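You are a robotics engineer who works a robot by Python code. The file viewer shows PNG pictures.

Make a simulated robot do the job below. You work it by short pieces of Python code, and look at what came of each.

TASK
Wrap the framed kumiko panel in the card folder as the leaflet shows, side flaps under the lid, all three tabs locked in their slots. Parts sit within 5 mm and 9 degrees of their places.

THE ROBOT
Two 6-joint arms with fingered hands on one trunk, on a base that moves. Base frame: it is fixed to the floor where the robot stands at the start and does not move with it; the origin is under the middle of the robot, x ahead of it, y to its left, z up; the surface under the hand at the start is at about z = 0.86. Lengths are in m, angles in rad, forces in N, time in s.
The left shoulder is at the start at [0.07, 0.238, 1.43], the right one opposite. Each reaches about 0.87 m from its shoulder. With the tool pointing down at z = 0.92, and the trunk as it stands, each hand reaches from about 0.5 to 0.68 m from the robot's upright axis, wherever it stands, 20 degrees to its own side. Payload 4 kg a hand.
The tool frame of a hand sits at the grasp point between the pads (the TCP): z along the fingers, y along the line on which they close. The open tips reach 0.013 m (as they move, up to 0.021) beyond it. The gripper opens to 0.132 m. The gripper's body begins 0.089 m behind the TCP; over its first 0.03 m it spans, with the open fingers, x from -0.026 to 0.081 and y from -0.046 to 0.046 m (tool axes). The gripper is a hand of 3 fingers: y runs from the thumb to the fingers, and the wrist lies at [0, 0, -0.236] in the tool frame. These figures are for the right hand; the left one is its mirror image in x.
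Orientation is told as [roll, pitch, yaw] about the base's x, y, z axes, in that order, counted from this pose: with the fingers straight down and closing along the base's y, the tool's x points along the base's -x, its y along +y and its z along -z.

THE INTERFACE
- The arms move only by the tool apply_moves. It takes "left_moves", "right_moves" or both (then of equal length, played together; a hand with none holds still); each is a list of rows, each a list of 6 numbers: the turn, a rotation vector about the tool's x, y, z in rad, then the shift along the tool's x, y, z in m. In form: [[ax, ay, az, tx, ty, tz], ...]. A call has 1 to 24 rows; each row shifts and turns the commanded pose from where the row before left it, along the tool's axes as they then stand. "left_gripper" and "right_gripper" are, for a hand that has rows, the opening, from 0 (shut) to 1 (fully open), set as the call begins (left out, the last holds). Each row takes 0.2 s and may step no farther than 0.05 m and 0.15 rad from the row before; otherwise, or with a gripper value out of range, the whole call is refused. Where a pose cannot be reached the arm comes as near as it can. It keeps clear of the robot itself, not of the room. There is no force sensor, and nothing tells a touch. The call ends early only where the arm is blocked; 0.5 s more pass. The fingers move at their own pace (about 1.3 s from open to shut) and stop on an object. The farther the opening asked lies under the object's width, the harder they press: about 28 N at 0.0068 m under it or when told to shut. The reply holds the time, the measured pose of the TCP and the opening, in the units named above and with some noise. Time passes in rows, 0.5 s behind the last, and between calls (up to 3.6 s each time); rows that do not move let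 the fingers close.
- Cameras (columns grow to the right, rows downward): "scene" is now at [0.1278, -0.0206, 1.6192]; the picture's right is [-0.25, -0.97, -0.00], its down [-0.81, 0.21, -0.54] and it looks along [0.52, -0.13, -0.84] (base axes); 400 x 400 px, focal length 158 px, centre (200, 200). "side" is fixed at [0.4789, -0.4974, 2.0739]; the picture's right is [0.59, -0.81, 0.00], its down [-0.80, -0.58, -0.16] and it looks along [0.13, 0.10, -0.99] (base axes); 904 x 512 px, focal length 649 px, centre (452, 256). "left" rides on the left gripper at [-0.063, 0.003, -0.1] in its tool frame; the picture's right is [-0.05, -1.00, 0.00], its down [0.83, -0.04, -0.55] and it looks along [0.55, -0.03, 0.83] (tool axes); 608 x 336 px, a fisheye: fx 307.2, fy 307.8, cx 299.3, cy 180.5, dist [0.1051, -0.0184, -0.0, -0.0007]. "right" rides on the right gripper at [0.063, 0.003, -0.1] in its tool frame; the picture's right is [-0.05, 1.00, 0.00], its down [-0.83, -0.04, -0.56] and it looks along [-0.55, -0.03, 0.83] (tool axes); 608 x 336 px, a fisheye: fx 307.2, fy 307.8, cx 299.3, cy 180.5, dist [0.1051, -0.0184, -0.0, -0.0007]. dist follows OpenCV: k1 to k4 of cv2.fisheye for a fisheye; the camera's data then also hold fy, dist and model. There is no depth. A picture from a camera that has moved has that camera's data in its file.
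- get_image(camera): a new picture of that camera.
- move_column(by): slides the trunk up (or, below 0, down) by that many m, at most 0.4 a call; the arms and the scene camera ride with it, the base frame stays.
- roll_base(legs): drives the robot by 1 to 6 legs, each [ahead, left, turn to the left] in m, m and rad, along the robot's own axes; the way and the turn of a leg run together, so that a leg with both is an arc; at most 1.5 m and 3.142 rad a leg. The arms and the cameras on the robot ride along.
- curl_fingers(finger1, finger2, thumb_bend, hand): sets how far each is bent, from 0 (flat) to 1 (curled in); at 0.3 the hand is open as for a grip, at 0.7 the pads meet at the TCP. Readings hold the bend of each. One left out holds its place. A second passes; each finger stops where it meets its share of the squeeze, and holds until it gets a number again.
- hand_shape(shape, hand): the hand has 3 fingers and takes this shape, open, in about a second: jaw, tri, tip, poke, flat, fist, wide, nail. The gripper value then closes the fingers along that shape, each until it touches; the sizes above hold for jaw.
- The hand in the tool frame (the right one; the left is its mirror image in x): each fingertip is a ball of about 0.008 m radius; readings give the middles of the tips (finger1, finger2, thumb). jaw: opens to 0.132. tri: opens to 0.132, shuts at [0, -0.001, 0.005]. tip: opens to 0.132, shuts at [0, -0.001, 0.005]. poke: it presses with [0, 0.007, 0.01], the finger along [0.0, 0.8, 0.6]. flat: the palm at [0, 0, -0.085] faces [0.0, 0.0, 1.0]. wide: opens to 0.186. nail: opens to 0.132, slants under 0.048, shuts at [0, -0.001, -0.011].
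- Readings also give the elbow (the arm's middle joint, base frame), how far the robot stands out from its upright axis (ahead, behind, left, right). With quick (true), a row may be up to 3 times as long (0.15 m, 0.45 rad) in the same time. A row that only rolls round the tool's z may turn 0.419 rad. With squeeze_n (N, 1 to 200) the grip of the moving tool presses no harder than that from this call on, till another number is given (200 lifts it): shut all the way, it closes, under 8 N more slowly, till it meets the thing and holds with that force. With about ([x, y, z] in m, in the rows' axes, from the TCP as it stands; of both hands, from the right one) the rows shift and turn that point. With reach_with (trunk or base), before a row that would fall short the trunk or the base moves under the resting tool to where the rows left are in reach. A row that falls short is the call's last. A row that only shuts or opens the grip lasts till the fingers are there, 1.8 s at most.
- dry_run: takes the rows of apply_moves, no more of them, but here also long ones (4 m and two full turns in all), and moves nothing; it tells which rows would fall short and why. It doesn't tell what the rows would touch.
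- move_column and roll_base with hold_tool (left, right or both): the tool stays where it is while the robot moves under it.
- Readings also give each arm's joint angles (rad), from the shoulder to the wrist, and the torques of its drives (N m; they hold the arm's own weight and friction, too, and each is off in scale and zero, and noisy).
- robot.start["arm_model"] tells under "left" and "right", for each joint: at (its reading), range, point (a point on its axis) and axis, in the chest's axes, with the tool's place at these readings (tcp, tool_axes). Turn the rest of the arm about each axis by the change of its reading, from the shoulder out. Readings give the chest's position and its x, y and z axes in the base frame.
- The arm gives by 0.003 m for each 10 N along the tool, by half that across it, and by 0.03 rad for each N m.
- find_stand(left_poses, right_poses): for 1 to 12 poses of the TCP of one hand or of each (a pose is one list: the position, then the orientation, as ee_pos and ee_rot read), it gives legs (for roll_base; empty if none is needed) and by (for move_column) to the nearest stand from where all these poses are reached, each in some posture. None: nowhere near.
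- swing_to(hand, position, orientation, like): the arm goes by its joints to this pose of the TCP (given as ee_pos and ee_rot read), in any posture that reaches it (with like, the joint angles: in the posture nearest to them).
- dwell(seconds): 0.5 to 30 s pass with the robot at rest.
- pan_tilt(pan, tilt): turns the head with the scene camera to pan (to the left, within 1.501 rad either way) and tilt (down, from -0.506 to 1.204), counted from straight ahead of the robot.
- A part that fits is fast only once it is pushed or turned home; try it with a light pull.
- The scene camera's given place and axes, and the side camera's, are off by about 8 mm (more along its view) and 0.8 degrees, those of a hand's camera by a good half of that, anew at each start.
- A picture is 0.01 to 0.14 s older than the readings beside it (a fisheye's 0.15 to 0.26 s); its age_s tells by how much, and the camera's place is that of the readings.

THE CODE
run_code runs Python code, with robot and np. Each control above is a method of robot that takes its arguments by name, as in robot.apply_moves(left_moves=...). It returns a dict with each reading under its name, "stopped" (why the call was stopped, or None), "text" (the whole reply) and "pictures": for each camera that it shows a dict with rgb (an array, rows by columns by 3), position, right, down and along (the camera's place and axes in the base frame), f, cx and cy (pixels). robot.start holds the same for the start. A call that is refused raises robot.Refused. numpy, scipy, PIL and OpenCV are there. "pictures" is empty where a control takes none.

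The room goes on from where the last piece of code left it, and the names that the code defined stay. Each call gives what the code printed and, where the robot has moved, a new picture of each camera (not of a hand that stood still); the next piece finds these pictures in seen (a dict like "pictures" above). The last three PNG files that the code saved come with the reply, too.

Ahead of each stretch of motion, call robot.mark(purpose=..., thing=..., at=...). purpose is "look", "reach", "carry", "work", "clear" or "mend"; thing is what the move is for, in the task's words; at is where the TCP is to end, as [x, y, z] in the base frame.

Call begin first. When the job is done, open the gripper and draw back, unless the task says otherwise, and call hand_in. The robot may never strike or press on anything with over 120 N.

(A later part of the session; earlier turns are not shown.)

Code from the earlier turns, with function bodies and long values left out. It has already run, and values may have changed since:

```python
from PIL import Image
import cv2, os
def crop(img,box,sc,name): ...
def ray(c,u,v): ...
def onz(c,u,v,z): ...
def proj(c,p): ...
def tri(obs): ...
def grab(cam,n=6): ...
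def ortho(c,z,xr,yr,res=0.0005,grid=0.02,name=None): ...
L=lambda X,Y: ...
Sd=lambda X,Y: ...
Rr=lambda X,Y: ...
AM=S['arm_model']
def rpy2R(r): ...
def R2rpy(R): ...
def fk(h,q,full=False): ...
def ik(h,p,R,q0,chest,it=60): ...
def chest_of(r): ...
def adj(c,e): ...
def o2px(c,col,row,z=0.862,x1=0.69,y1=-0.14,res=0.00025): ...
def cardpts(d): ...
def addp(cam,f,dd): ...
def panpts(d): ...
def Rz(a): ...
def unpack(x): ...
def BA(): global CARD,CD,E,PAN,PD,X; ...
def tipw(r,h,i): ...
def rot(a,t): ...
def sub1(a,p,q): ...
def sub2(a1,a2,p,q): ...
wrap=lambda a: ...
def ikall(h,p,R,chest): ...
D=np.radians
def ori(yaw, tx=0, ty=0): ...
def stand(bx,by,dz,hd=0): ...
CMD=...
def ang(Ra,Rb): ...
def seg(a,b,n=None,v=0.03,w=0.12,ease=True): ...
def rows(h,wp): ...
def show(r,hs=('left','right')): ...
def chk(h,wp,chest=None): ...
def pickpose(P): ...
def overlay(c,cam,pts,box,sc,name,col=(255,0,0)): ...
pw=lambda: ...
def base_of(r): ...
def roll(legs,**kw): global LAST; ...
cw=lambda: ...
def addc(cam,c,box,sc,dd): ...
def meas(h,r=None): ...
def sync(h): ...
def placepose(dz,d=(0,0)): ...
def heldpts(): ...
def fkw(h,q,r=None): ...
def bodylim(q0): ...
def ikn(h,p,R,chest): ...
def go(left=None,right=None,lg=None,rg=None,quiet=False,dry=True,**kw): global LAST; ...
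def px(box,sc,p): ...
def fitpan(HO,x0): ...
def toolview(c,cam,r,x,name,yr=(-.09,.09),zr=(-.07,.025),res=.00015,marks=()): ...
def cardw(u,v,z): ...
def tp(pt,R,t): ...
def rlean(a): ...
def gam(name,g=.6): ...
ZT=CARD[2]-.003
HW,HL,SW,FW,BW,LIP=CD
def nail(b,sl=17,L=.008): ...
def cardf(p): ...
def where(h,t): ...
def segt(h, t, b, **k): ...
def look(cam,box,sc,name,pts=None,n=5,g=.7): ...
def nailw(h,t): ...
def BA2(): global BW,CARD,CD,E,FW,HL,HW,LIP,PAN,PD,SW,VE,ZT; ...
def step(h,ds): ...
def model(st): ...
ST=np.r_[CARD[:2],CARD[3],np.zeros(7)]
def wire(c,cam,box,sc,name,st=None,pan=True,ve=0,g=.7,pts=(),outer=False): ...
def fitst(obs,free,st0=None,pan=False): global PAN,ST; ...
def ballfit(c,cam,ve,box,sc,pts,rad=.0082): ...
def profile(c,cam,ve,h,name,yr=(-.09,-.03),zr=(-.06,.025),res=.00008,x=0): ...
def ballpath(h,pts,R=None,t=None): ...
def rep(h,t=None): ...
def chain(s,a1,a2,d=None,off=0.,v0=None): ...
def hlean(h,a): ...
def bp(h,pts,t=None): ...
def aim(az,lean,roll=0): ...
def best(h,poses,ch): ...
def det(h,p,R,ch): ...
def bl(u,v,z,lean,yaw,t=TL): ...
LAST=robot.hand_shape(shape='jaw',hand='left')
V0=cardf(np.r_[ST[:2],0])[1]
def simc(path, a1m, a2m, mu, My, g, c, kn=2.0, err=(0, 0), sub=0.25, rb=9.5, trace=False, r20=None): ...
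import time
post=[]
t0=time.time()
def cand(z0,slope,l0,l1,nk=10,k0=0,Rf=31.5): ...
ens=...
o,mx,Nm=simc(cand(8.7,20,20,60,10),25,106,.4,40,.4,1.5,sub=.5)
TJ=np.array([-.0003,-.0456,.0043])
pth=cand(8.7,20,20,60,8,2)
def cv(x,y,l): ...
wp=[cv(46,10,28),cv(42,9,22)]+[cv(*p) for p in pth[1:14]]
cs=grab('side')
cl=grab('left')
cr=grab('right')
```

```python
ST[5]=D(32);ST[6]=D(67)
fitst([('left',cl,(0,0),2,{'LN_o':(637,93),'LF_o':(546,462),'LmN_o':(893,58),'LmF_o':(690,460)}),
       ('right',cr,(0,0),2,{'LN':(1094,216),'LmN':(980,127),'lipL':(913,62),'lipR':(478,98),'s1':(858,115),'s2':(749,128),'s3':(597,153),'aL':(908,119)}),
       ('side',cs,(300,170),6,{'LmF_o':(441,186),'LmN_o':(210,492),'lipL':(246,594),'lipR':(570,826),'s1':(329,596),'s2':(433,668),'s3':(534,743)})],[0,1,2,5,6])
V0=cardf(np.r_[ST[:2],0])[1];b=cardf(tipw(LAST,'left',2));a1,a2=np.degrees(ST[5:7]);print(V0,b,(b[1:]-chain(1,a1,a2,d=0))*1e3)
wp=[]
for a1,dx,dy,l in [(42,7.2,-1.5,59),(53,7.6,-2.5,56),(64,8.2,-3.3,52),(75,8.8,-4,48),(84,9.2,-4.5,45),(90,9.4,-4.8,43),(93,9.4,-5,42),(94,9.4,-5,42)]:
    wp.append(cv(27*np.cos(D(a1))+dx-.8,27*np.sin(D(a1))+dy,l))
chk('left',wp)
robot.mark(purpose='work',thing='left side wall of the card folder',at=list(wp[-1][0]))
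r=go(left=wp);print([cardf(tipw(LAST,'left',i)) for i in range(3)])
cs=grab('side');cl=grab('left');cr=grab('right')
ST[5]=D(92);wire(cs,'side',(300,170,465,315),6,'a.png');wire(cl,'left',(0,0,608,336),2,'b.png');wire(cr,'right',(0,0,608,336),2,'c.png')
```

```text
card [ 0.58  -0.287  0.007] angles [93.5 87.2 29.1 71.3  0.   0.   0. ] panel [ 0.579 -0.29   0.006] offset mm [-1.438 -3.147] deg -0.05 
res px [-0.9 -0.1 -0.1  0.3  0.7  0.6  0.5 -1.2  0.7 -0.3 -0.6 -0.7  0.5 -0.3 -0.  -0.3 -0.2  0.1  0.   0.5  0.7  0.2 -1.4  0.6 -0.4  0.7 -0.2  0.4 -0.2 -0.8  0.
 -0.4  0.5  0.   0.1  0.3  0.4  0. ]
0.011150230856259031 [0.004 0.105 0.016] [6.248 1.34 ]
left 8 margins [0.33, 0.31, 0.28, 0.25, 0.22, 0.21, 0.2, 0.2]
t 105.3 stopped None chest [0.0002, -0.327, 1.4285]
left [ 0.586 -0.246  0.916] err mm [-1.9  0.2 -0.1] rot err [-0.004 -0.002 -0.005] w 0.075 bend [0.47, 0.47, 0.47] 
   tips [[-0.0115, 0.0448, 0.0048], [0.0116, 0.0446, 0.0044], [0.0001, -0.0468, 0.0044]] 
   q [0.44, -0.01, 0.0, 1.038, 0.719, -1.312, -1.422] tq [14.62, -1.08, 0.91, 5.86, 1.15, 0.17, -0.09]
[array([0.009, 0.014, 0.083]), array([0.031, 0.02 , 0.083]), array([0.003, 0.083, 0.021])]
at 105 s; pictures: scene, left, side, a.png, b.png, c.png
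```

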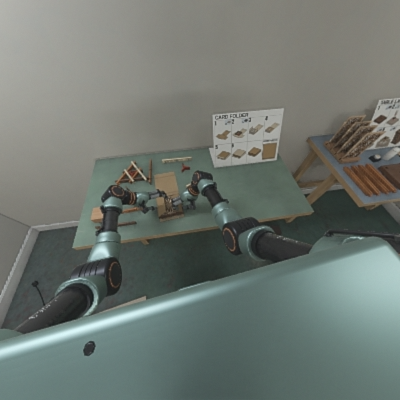

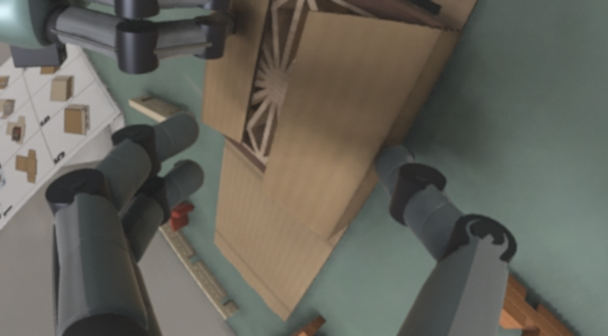

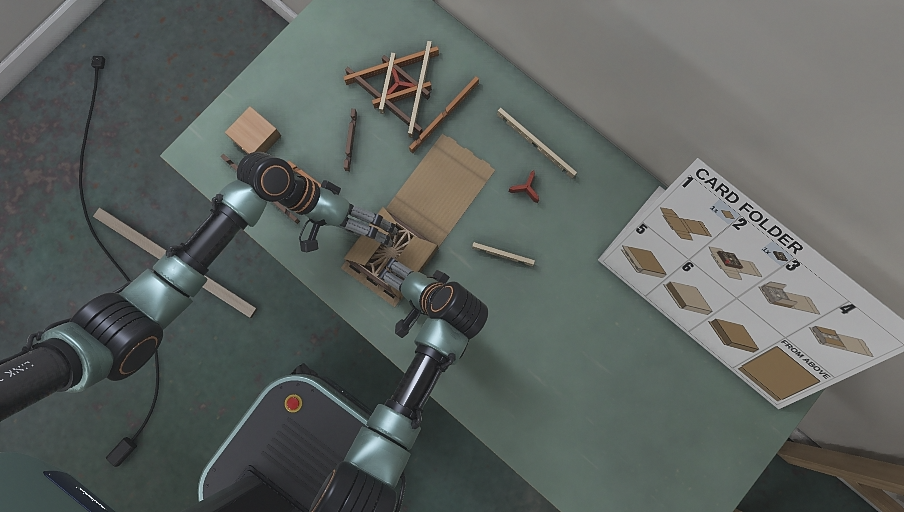

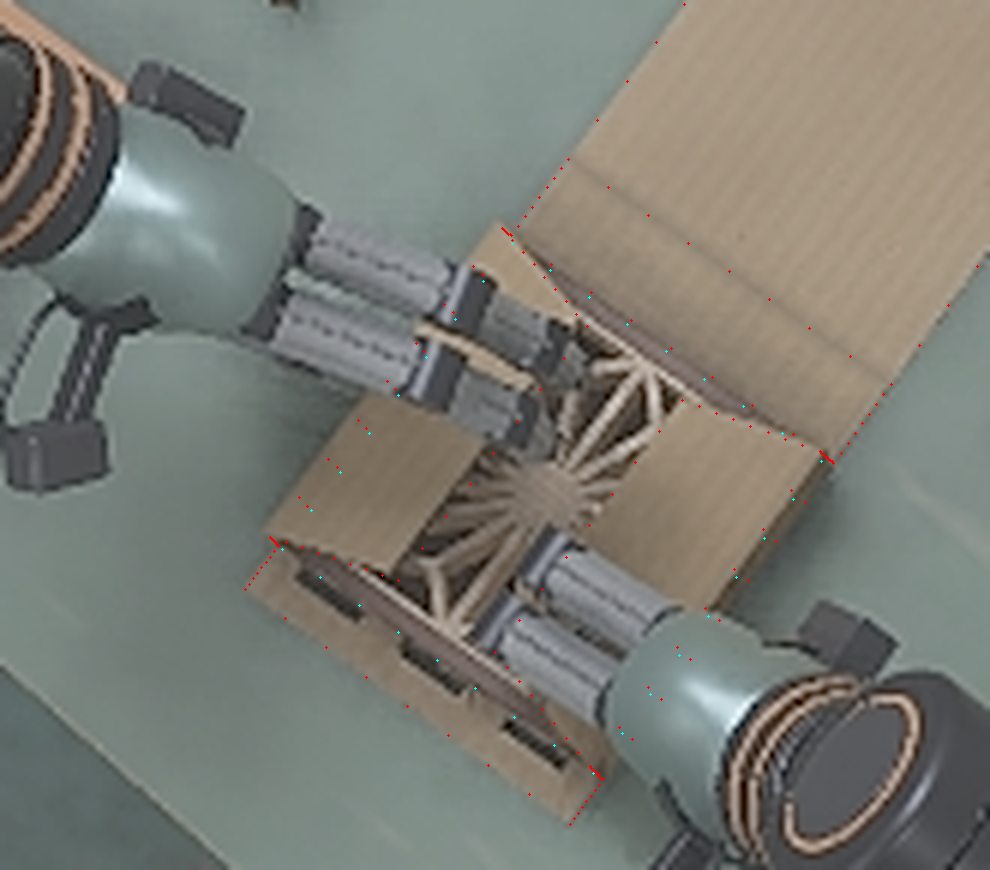

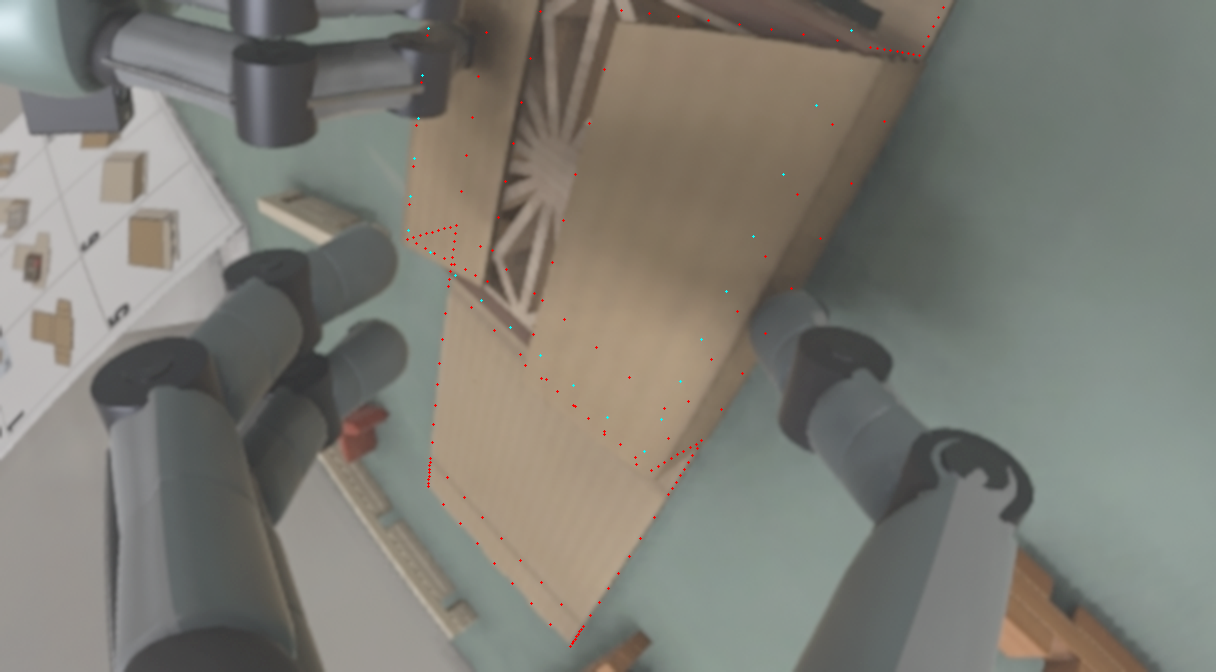

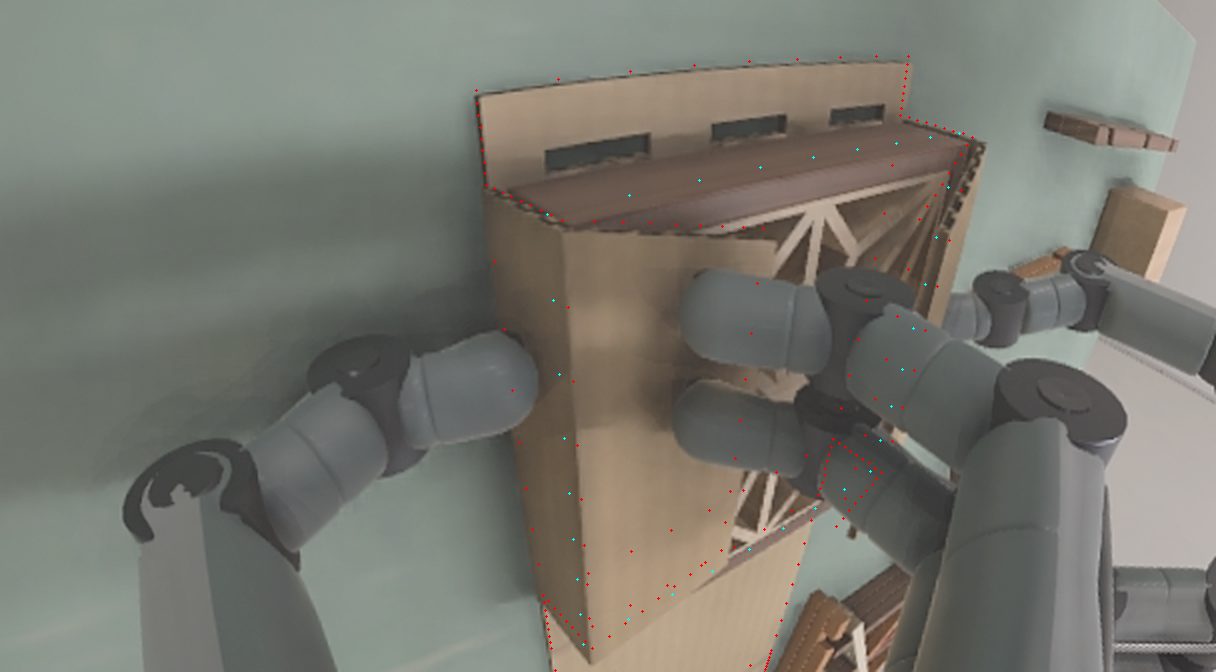

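```python
ST[5]=D(88);ST[6]=D(69)
fitst([('left',cl,(0,0),2,{'LN_o':(617,22),'LmN_o':(884,60),'LmF_o':(660,483),'LF_o':(530,355),'aL_o':(921,60)}),
       ('right',cr,(0,0),2,{'LN':(941,228),'LmN':(970,147),'lipL':(912,62),'lipR':(479,97),'s1':(858,115),'s2':(749,128),'s3':(597,153)}),
       ('side',cs,(300,170),6,{'LN_o':(392,574),'LmF_o':(501,221),'LmN_o':(267,535),'lipL':(247,595),'lipR':(571,827),'s1':(330,596),'s2':(434,668),'s3':(535,743)})],[0,1,2,5,6])
robot.mark(purpose='look',thing='floor to the right, for the next stand',at=list(meas('right')[0]))
r=robot.pan_tilt(pan=-1.2,tilt=1.0)
cc=grab('scene');im=np.array(crop(cc['rgb'],(0,0,400,400),2.5,'a.png'));im=np.ascontiguousarray((255*(im/255.)**.6).astype(np.uint8))
for x in np.arange(-.4,.7,.2):
    for y in np.arange(-1.6,-.5,.2):
        u,v=(proj(cc,np.array([x,y,0]))+.5)*2.5
        if 0<u<1000 and 0<v<1000: cv2.circle(im,(int(u),int(v)),2,(255,0,0),-1);cv2.putText(im,'%.1f,%.1f'%(x,y),(int(u)+3,int(v)),0,.3,(255,255,0))
Image.fromarray(im).save('a.png')
```

```text
card [ 0.58  -0.288 -0.001] angles [93.5 87.2 89.8 71.1  0.   0.   0. ] panel [ 0.579 -0.29   0.006] offset mm [-1.494 -1.963] deg 0.37 
res px [ 2.3 -1.9 -1.   0.3 -0.8 -5.3 -1.8  7.6  0.4 -0.3 -3.   0.3  3.7 -1.7 -0.2  0.3 -0.3 -0.7 -1.   0.6  0.   0.8  1.1  0.2  0.1  0.1 -0.4  0.2 -0.5 -0.9  0.1
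 -1.   0.  -0.2  0.7  0.1  0.3  0.4  0.5  0.4]
at 107 s; pictures: scene, side, a.png
```

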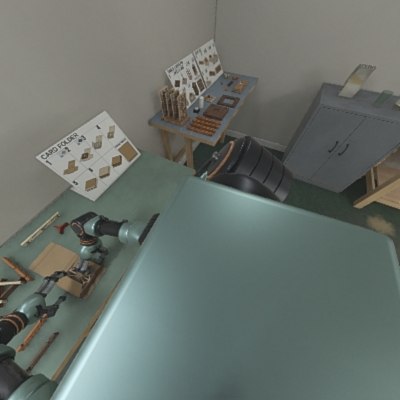

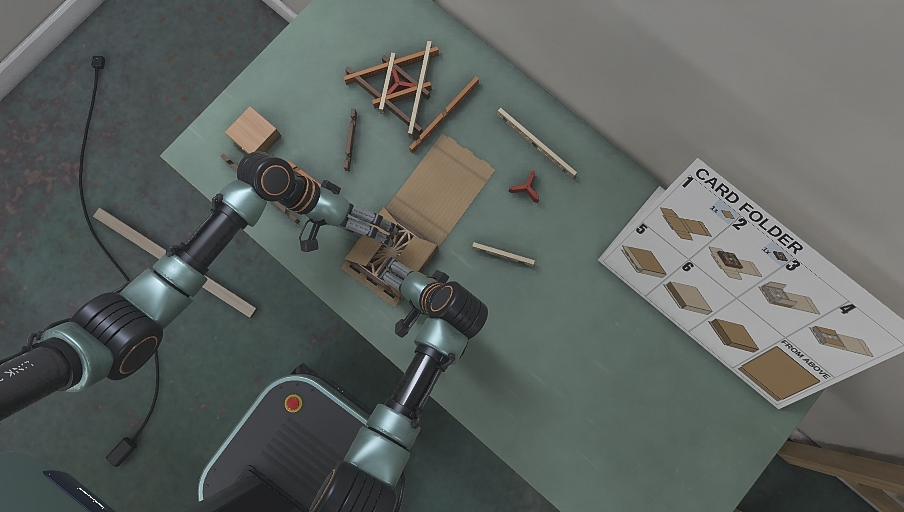

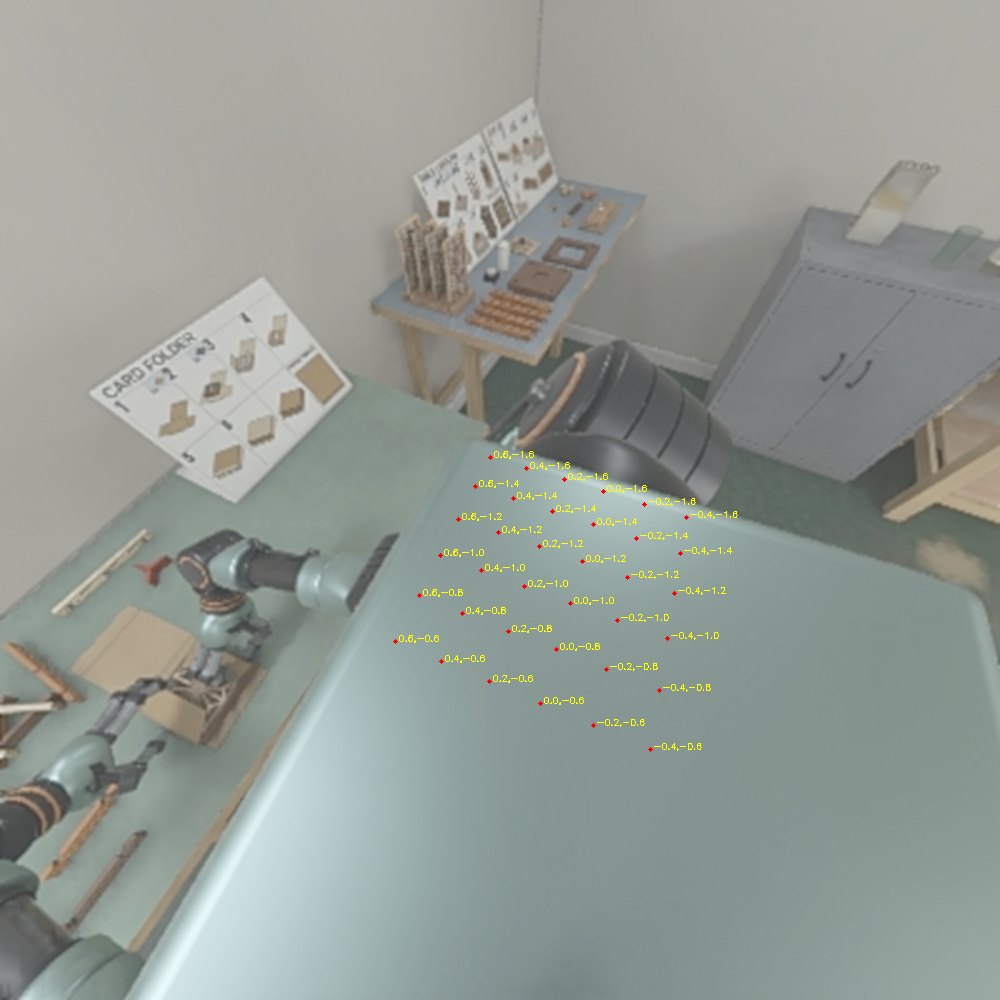

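```python
fitst([('left',cl,(0,0),2,{'LN_o':(617,22),'LmN_o':(884,60),'LmF_o':(660,483),'aL_o':(921,60)}),
       ('right',cr,(0,0),2,{'LN':(941,228),'LmN':(970,147),'lipL':(912,62),'lipR':(479,97),'s1':(858,115),'s2':(749,128),'s3':(597,153)}),
       ('side',cs,(300,170),6,{'LN_o':(392,574),'LmF_o':(501,221),'LmN_o':(267,535),'lipL':(247,595),'lipR':(571,827),'s1':(330,596),'s2':(434,668),'s3':(535,743)})],[0,1,2,5,6])
def floorgrid(c,name,sc=2.5):
    im=np.array(Image.fromarray(c['rgb']).resize((int(c['rgb'].shape[1]*sc),int(c['rgb'].shape[0]*sc)),Image.LANCZOS));im=np.ascontiguousarray((255*(im/255.)**.6).astype(np.uint8))
    for x in np.arange(-.4,.7,.2):
        for y in np.arange(-1.6,-.3,.2):
            if (np.array([x,y,0])-c['position'])@c['along']<.1: continue
            u,v=(proj(c,np.array([x,y,0]))+.5)*sc
            if 0<u<im.shape[1] and 0<v<im.shape[0]: cv2.circle(im,(int(u),int(v)),2,(255,0,0),-1);cv2.putText(im,'%.1f,%.1f'%(x,y),(int(u)+3,int(v)),0,.3,(255,255,0))
    Image.fromarray(im).save(name)
floorgrid(robot.start['pictures']['scene'],'a.png');floorgrid(robot.start['pictures']['right'],'b.png',2);floorgrid(robot.start['pictures']['side'],'c.png',1.3)
```

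```text
card [ 0.58  -0.288  0.007] angles [93.5 87.2 90.2 68.2  0.   0.   0. ] panel [ 0.579 -0.29   0.006] offset mm [-1.521 -2.479] deg -0.06 
res px [-0.8 -0.2  0.   0.3 -0.3 -0.8  0.9  0.3 -0.6  1.1  2.6 -2.1 -0.8  0.1  0.1 -0.3 -1.6  0.3 -0.6  0.6  0.8 -0.  -0.4 -0.2 -0.9  0.2 -0.6 -0.6 -0.  -0.8  0.2
 -0.4  0.6  0.2  0.3  0.4  0.5  0.2]
at 107 s; pictures: a.png, b.png, c.png
```

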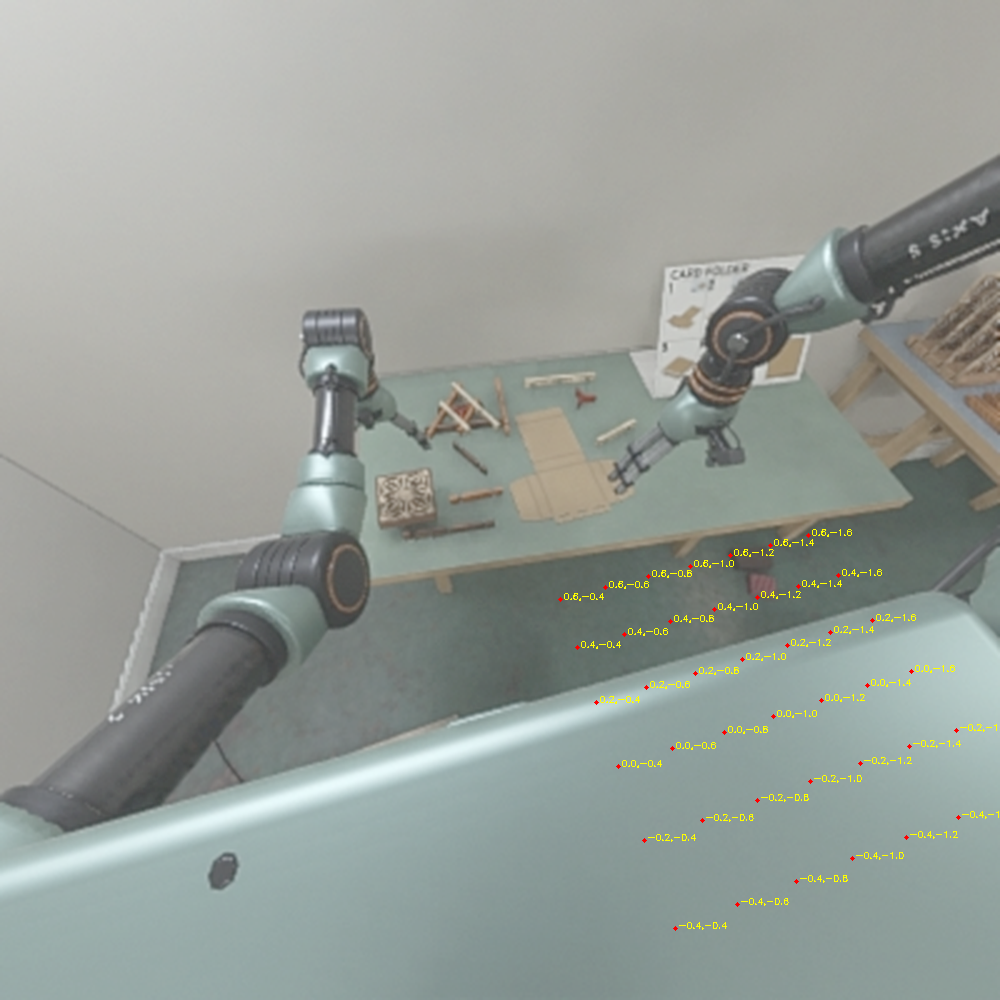

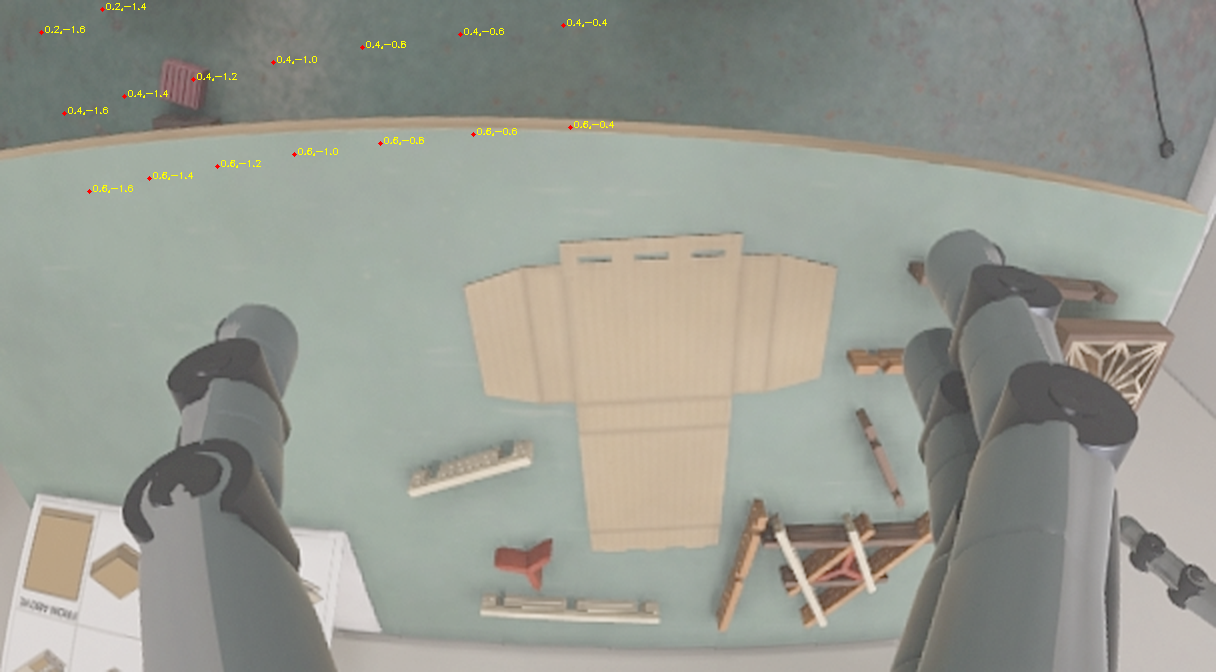

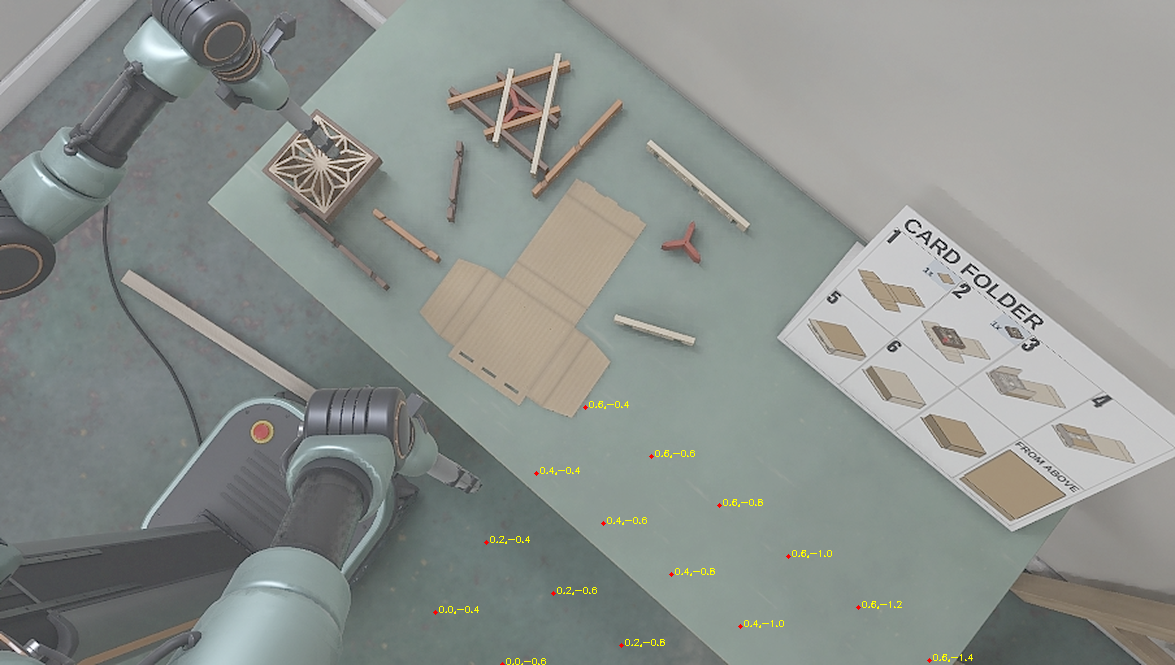

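```python
V0=cardf(np.r_[ST[:2],0])[1];U0=cardf(np.r_[ST[:2],0])[0];DY=np.degrees(ST[2]-CARD[3]);print(U0,V0,DY)
def joints(h,q,ch):
    m=AM[h];A=np.array(m['axis']);Pt=np.array(m['point']);at=np.array(m['at']);P=np.vstack([Pt,m['tcp']]);G=np.eye(3);t=np.zeros(3);out=[]
    for i in range(7):
        out.append(G@P[i]+t)
        if i==2: continue
        Ri=rot(A[i]/np.linalg.norm(A[i]),q[i]-at[i]);t=t+G@(P[i]-Ri@P[i]);G=G@Ri
    out.append(G@P[7]+t);return np.array([ch[0]+ch[1]@o for o in out])
def best(h,poses,ch):
    ms=[];ez=9
    for p,R in poses:
        o=ikn(h,p,R,ch)
        if not o: return -1,0
        m,q=max(o,key=lambda x:x[0]);ms.append(min(m,(q[3]-.3)*.5));ez=min(ez,joints(h,q,ch)[3][2])
    return min(ms),ez
PL=[(cardw(-.035,V0,ZT+z),aim(DY,33,180)) for z in (.02,.105)]+[(cardw(-.07,V0,ZT+.025),aim(DY,40,180))]
res=[];t0=time.time()
for hd in (30,36,42):
  for dist in (.56,.6,.64,.68):
    for lat in np.arange(-.09,.04,.015):
      c=np.array([.53,-.39])+Rz(D(hd))[:2,:2]@[-dist,lat]
      for dz in (-.2,-.25,-.3):
        ch=(np.array([c[0],c[1],1.4286+dz]),Rz(D(hd)))
        ml,el=best('left',PL,ch)
        if ml<0.03: continue
        for az in (80,90):
            mr,er=best('right',[(cardw(u,V0-.045,ZT+z),aim(a_,62,180)) for u,z,a_ in ((.14,.04,az),(.08,.11,az),(0,.045,az+5),(-.04,.045,az+20))],ch)
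            res.append((round(float(min(ml,mr)),3),round(float(ml),2),round(float(mr),2),hd,round(float(c[0]),3),round(float(c[1]),3),dz,az,round(float(el),3),round(float(er),3)))
res.sort(reverse=True)
for hd in (30,36,42):
    for r_ in [r for r in res if r[3]==hd][:5]: print(r_)
```

```text
0.0037781917534695938 0.010481004425702479 -0.7756213172586948
(0.007, 0.05, 0.01, 30, 0.018, -0.703, -0.3, 90, 0.871, 0.906)
(-0.016, 0.05, -0.02, 30, 0.018, -0.703, -0.3, 80, 0.871, 0.89)
(-0.018, 0.1, -0.02, 30, 0.025, -0.716, -0.3, 90, 0.869, 0.909)
(-0.045, 0.07, -0.05, 30, 0.025, -0.716, -0.2, 80, 0.942, 0.974)
(-0.051, 0.1, -0.05, 30, 0.025, -0.716, -0.3, 80, 0.869, 0.894)
(0.092, 0.09, 0.09, 36, 0.003, -0.754, -0.3, 80, 0.902, 0.901)
(0.064, 0.06, 0.09, 36, 0.045, -0.743, -0.3, 90, 0.88, 0.893)
(0.058, 0.13, 0.06, 36, 0.012, -0.766, -0.3, 80, 0.9, 0.903)
(0.052, 0.05, 0.13, 36, -0.005, -0.742, -0.3, 80, 0.905, 0.898)
(0.051, 0.1, 0.05, 36, 0.053, -0.755, -0.3, 90, 0.878, 0.896)
(0.122, 0.14, 0.12, 42, 0.044, -0.807, -0.3, 90, 0.913, 0.907)
(0.119, 0.17, 0.12, 42, 0.054, -0.818, -0.3, 90, 0.912, 0.909)
(0.108, 0.11, 0.12, 42, 0.034, -0.796, -0.3, 90, 0.915, 0.906)
(0.087, 0.2, 0.09, 42, 0.064, -0.829, -0.3, 90, 0.91, 0.912)
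(0.084, 0.11, 0.08, 42, 0.034, -0.796, -0.3, 80, 0.915, 0.89)
at 107 s; pictures: none, as the robot has not moved
```

```python
def tabd(p): return np.hypot(max(0,.425-p[0]),max(0,p[2]-.86))
def best(h,poses,ch):
    ms=[];ez=9
    for p,R in poses:
        o=ikn(h,p,R,ch)
        if not o: return -1,0
        m,q=max(o,key=lambda x:x[0]);ms.append(min(m,(q[3]-.3)*.5));J=joints(h,q,ch)
        ez=min([ez,tabd(J[3])-.07,tabd(J[5])-.055]+[tabd(J[3]+(J[5]-J[3])*t)-.05 for t in (.25,.5,.75)])
    return min(ms),ez
res=[]
for hd in (36,42,48):
  for dist in (.54,.57,.6,.63,.66):
    for lat in np.arange(-.08,.03,.015):
      c=np.array([.53,-.39])+Rz(D(hd))[:2,:2]@[-dist,lat]
      for dz in (-.18,-.22,-.26):
        ch=(np.array([c[0],c[1],1.4286+dz]),Rz(D(hd)))
        ml,el=best('left',PL,ch)
        if ml<0.03 or el<.015: continue
        for az in (80,90):
            mr,er=best('right',[(cardw(u,V0-.045,ZT+z),aim(a_,62,180)) for u,z,a_ in ((.14,.04,az),(.08,.11,az),(0,.045,az+5),(-.04,.045,az+20))],ch)
            if er>.015: res.append((round(float(min(ml,mr)),3),round(float(ml),2),round(float(mr),2),hd,round(float(c[0]),3),round(float(c[1]),3),dz,az,round(float(el),3),round(float(er),3)))
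res.sort(reverse=True)
for hd in (36,42,48):
    for r_ in [r for r in res if r[3]==hd][:5]: print(r_)
```

```text
(0.06, 0.06, 0.07, 36, 0.048, -0.747, -0.26, 90, 0.147, 0.018)
(0.054, 0.07, 0.05, 36, 0.014, -0.752, -0.26, 80, 0.154, 0.039)
(0.05, 0.05, 0.07, 36, 0.048, -0.747, -0.22, 90, 0.155, 0.046)
(0.039, 0.06, 0.04, 36, 0.014, -0.752, -0.22, 80, 0.161, 0.066)
(0.034, 0.1, 0.03, 36, 0.056, -0.759, -0.26, 90, 0.146, 0.018)
(0.09, 0.14, 0.09, 42, 0.023, -0.813, -0.26, 80, 0.163, 0.033)
(0.069, 0.17, 0.07, 42, 0.033, -0.824, -0.26, 80, 0.163, 0.033)
(0.055, 0.05, 0.06, 42, 0.077, -0.784, -0.22, 90, 0.157, 0.027)
(0.052, 0.05, 0.06, 42, 0.077, -0.784, -0.18, 90, 0.163, 0.06)
(0.047, 0.07, 0.05, 42, 0.045, -0.793, -0.18, 80, 0.163, 0.077)
(0.105, 0.12, 0.1, 48, 0.09, -0.841, -0.18, 90, 0.163, 0.061)
(0.103, 0.12, 0.1, 48, 0.09, -0.841, -0.22, 90, 0.163, 0.025)
(0.074, 0.15, 0.07, 48, 0.101, -0.851, -0.18, 90, 0.163, 0.062)
(0.07, 0.15, 0.07, 48, 0.101, -0.851, -0.22, 90, 0.163, 0.026)
(0.068, 0.25, 0.07, 48, 0.103, -0.894, -0.26, 90, 0.163, 0.017)
at 107 s; pictures: none, as the robot has not moved
```

```python
BT=np.array([.055,-.80]);HD=D(42);DZ=-.22
chT=(np.r_[BT,1.4286+DZ]+Rz(HD)@[.004,0,0],Rz(HD));chH=(np.r_[BT,1.4286]+Rz(HD)@[.004,0,0],Rz(HD))
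print(best('left',PL,chT),[best('right',[(cardw(u,V0-.045,ZT+z),aim(a_,62,180))],chT) for u,z,a_ in ((.14,.04,85),(.08,.11,85),(0,.045,90),(-.04,.045,105))])
b0=base_of(LAST);print(b0[0])
G=b0[1]@Rz(HD).T
def back(p,R): return (b0[0]+G@(p-np.r_[BT,0]),G@R)
SB={'left':(cardw(-.085,V0+.01,ZT+.13),aim(DY,30,180)),'right':(cardw(.10,V0-.17,ZT+.16),aim(85,55,180))}
for h in SB:
    RP=back(*SB[h]);print(h,RP[0],best(h,[SB[h]],chH),best(h,[SB[h]],chT),best(h,[RP],chest_of(LAST)))
    print(joints(h,ikn(h,*SB[h],chT)[0][1],chT)[[1,3,5,7]])
ca=adj(cs,E['side']);print('leaflet',[onz(ca,*p,.86).round(3) for p in [(598,259),(778,407)]])
```

```text
(np.float64(0.09496408029917075), np.float64(0.1614331926284699)) [(np.float64(0.1879144219252276), np.float64(0.09608918576278885)), (np.float64(0.23103343579276558), np.float64(0.06355394237478532)), (np.float64(0.056640000895964604), np.float64(0.040524962212007534)), (np.float64(0.0929569082450844), np.float64(0.04162146536190957))]
[-0.005 -0.327  0.   ]
left [ 0.668 -0.233  0.99 ] (np.float64(0.11694583842334899), np.float64(0.28372879130124384)) (np.float64(0.16667154913972354), np.float64(0.22872321427858328)) (np.float64(0.11520986322956817), np.float64(0.27687269650410845))
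[[-0.053 -0.575  1.209]
 [ 0.171 -0.447  1.017]
 [ 0.373 -0.28   1.195]
 [ 0.492 -0.28   0.99 ]]
right [ 0.69 -0.49  1.02] (np.float64(0.34712798572685866), np.float64(0.22930402403350064)) (np.float64(0.46319090546849556), np.float64(0.05217279840717998)) (np.float64(0.34816676340477937), np.float64(0.24069580966134524))
[[ 0.265 -0.929  1.209]
 [ 0.467 -0.823  0.982]
 [ 0.667 -0.649  1.156]
 [ 0.68  -0.456  1.02 ]]
leaflet [array([ 0.803, -0.609,  0.86 ]), array([ 0.768, -1.028,  0.86 ])]
at 107 s; pictures: none, as the robot has not moved
```

```python
pL,RL=CMD['left'];pR,RR=CMD['right'];W=Rz(CARD[3])
wl=[(pL+W@np.array(d)*1e-3,RL) for d in [(0,5,0),(0,12,0),(0,19,4),(0,24,18),(2,26,40),(6,26,62)]]
wr=[(pR+W@np.array(d)*1e-3,RR) for d in [(0,0,0),(0,-1,1),(0,-5,3.5),(0,-10,8),(0,-15,18),(0,-19,34),(2,-24,54),(6,-30,74)]]
wl+=seg(wl[-1],back(*SB['left']),v=.04,w=.14,ease=False);wr+=seg(wr[-1],back(*SB['right']),v=.04,w=.14,ease=False)
chk('left',wl);chk('right',wr)
robot.mark(purpose='clear',thing='side flaps of the card folder',at=list(wr[-1][0]))
r=go(left=wl,right=wr)
cs=grab('side');ST[3:7]=D(62),D(60),D(60),D(68);wire(cs,'side',(300,170,465,315),6,'a.png')
```

```text
left 15 margins [0.21, 0.22, 0.24, 0.24, 0.25, 0.25, 0.24, 0.23, 0.21, 0.2, 0.18, 0.16, 0.15, 0.13, 0.12]
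right 25 margins [0.05, 0.05, 0.06, 0.06, 0.06, 0.06, 0.06, 0.07, 0.11, 0.15, 0.19, 0.22, 0.24, 0.27, 0.29, 0.31, 0.32, 0.33, 0.34, 0.34, 0.35, 0.35, 0.35, 0.35, 0.35]
t 113.6 stopped None chest [0.0018, -0.3288, 1.4293]
left [ 0.667 -0.236  0.99 ] err mm [-0.8 -2.6  0.1] rot err [ 0.002  0.    -0.001] w 0.074 bend [0.47, 0.47, 0.47] 
   tips [[-0.0115, 0.0448, 0.0048], [0.0116, 0.0446, 0.0044], [0.0002, -0.0468, 0.0037]] 
   q [0.557, -0.143, 0.0, 1.171, 0.204, -1.321, -2.26] tq [15.86, -0.91, 0.88, 6.76, 0.58, 0.32, -0.09]
right [ 0.689 -0.493  1.022] err mm [-1.6 -2.8  1.5] rot err [ 0.    -0.004 -0.005] w 0.024 bend [0.69, 0.68, 0.51] 
   tips [[0.0119, 0.0182, -0.0113], [-0.0114, 0.0201, -0.0109], [0.0006, -0.0216, -0.0122]] 
   q [0.433, 0.136, 0.0, 1.246, 0.88, -1.042, 0.588] tq [13.2, 0.71, 0.04, 6.49, 0.48, 0.43, -0.02]
at 114 s; pictures: scene, right, left, side, a.png
```

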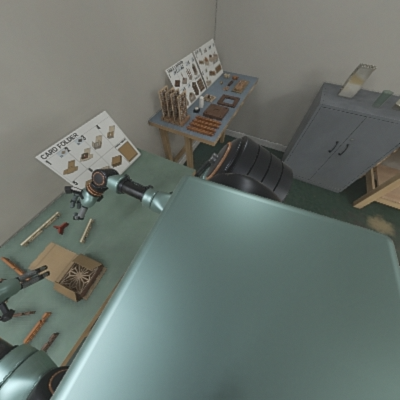

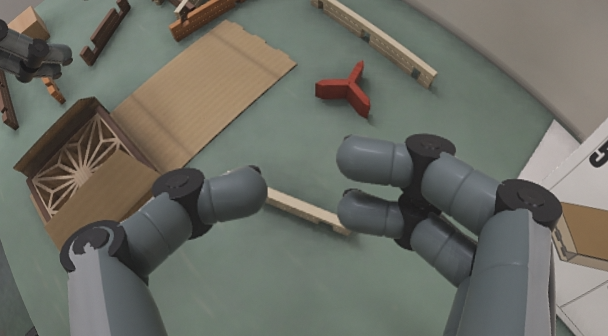

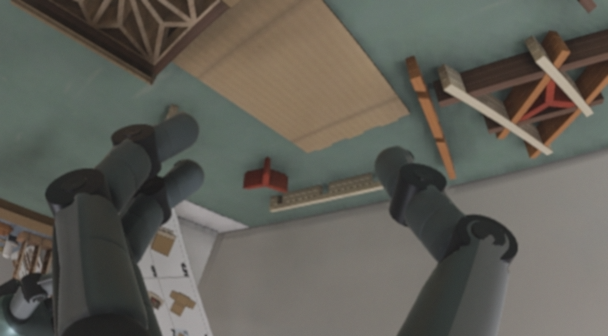

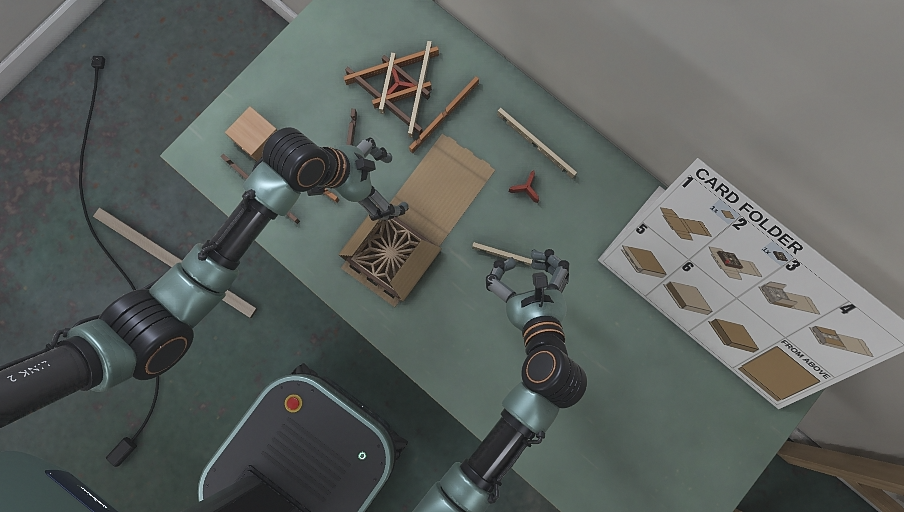

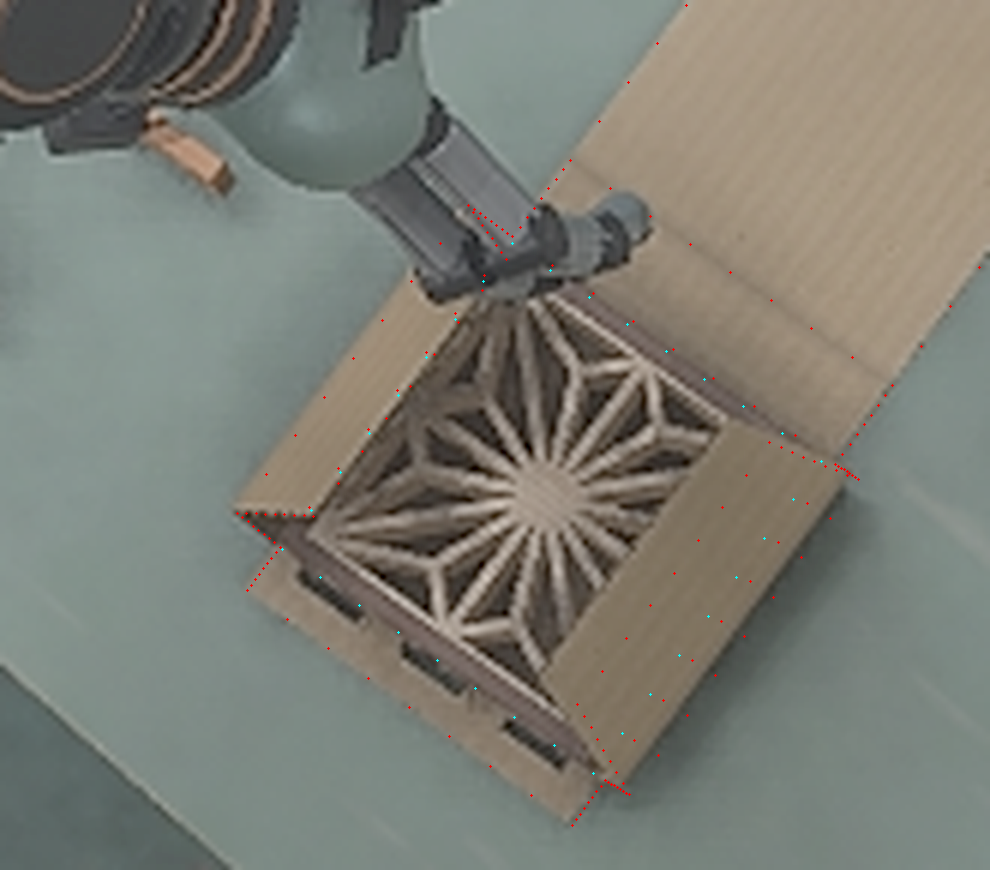

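```python
x0,y0,h0=LAST['robot x, y, heading'];th=HD-h0;d=Rz(-h0)[:2,:2]@(BT-[x0,y0])
Vm=np.array([[np.sin(th),-(1-np.cos(th))],[1-np.cos(th),np.sin(th)]])/th;leg=np.linalg.solve(Vm,d);print(leg,th)
robot.mark(purpose='reach',thing='card folder, to hold both side walls and raise the lid',at=list(SB['left'][0]))
r=roll([[float(leg[0]),float(leg[1]),float(th)]])
```

```text
[-0.116 -0.474] 0.7340382858376184
t 120.1 stopped stopped in leg 1: the robot was blocked (the scanner: something stands in the base's way); the commanded pose is now the measured one chest [-0.0003, -0.6418, 1.4274]
left [ 0.546 -0.25   0.991] err mm [-3.1 -2.3  0.7] rot err [-0.002  0.003 -0.004] w 0.074 bend [0.47, 0.47, 0.47] 
   tips [[-0.0115, 0.0448, 0.0048], [0.0116, 0.0446, 0.0044], [0.0002, -0.0468, 0.0037]] 
   q [0.56, -0.141, 0.0, 1.169, 0.209, -1.321, -2.26] tq [16.07, -1.26, 0.89, 6.46, 0.48, 0.31, -0.06]
right [ 0.684 -0.469  1.022] err mm [-4.7 -3.4  1.6] rot err [ 0.003 -0.004 -0.006] w 0.024 bend [0.69, 0.68, 0.51] 
   tips [[0.0119, 0.0182, -0.0113], [-0.0114, 0.0201, -0.0109], [0.0006, -0.0216, -0.0122]] 
   q [0.435, 0.136, 0.0, 1.244, 0.88, -1.042, 0.588] tq [13.38, 0.86, -0.09, 6.58, 0.45, 0.46, 0.01]
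[-0.0029, -0.6428, 0.481]
at 120 s; pictures: scene, right, left, side
```

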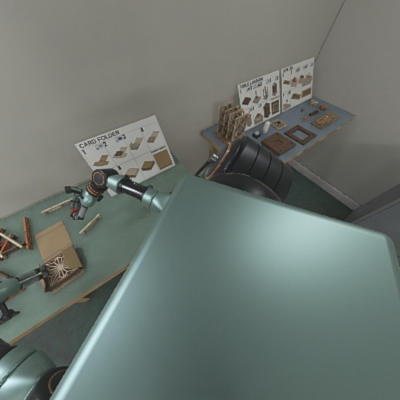

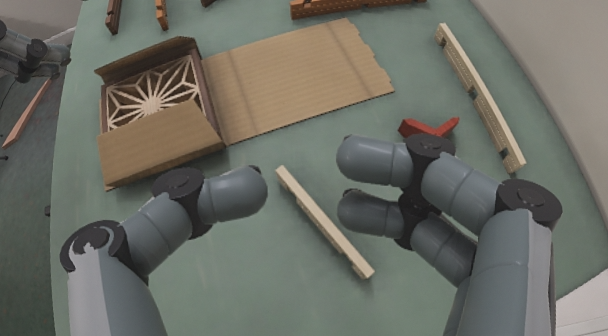

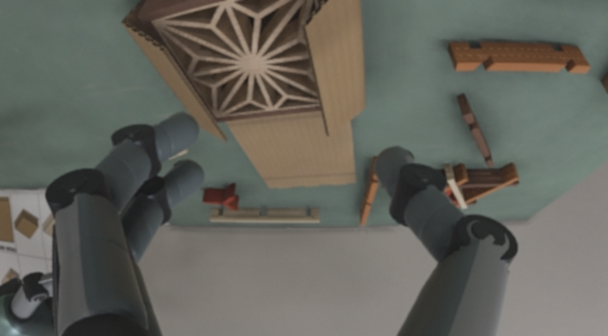

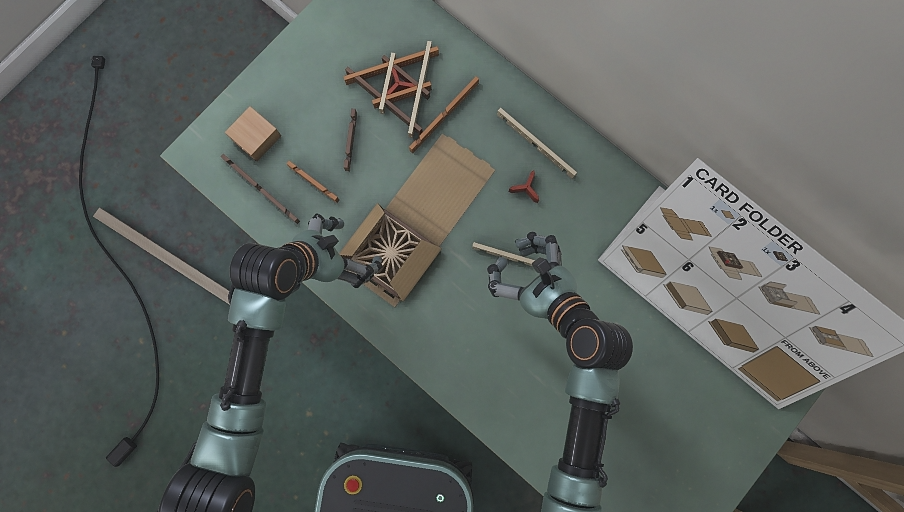

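```python
print(LAST['text'][:1500])
floorgrid(seen['scene'],'a.png')
```

```text
time: 120.1
left_ee_pos: [0.5465, -0.2501, 0.9907]
left_ee_rot: [0.003, 0.521, 2.894]
left_width: 0.074
left_shape: jaw
left_bend: [0.47, 0.47, 0.47]
left_fingertips: [[-0.0115, 0.0448, 0.0048], [0.0116, 0.0446, 0.0044], [0.0002, -0.0468, 0.0037]]
left_joint angles: [0.56, -0.141, 0.0, 1.169, 0.209, -1.321, -2.26]
left_joint torques: [16.07, -1.26, 0.89, 6.46, 0.48, 0.31, -0.06]
left_elbow: [0.1402, -0.3496, 1.1758]
right_ee_pos: [0.6836, -0.4689, 1.0216]
right_ee_rot: [0.005, 0.964, -1.892]
right_width: 0.024
right_shape: nail
right_bend: [0.69, 0.68, 0.51]
right_fingertips: [[0.0119, 0.0182, -0.0113], [-0.0114, 0.0201, -0.0109], [0.0006, -0.0216, -0.0122]]
right_joint angles: [0.435, 0.136, 0.0, 1.244, 0.88, -1.042, 0.588]
right_joint torques: [13.38, 0.86, -0.09, 6.58, 0.45, 0.46, 0.01]
right_elbow: [0.3297, -0.7867, 1.1528]
trunk travel left (down, up): [-0.875, 0.065]
robot x, y, heading: [-0.0029, -0.6428, 0.481]
stands out: [0.727, 0.257, 0.299, 0.361]
chest position: [-0.0003, -0.6418, 1.4274]
chest axes: [[0.8853, 0.4649, -0.0031], [-0.4649, 0.8853, 0.0004], [0.0029, 0.0011, 1.0]]
head pan, tilt: [-1.203, 1.0]
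stopped in leg 1: the robot was blocked (the scanner: something stands in the base's way); the commanded pose is now the measured one
at 120 s; pictures: a.png
```

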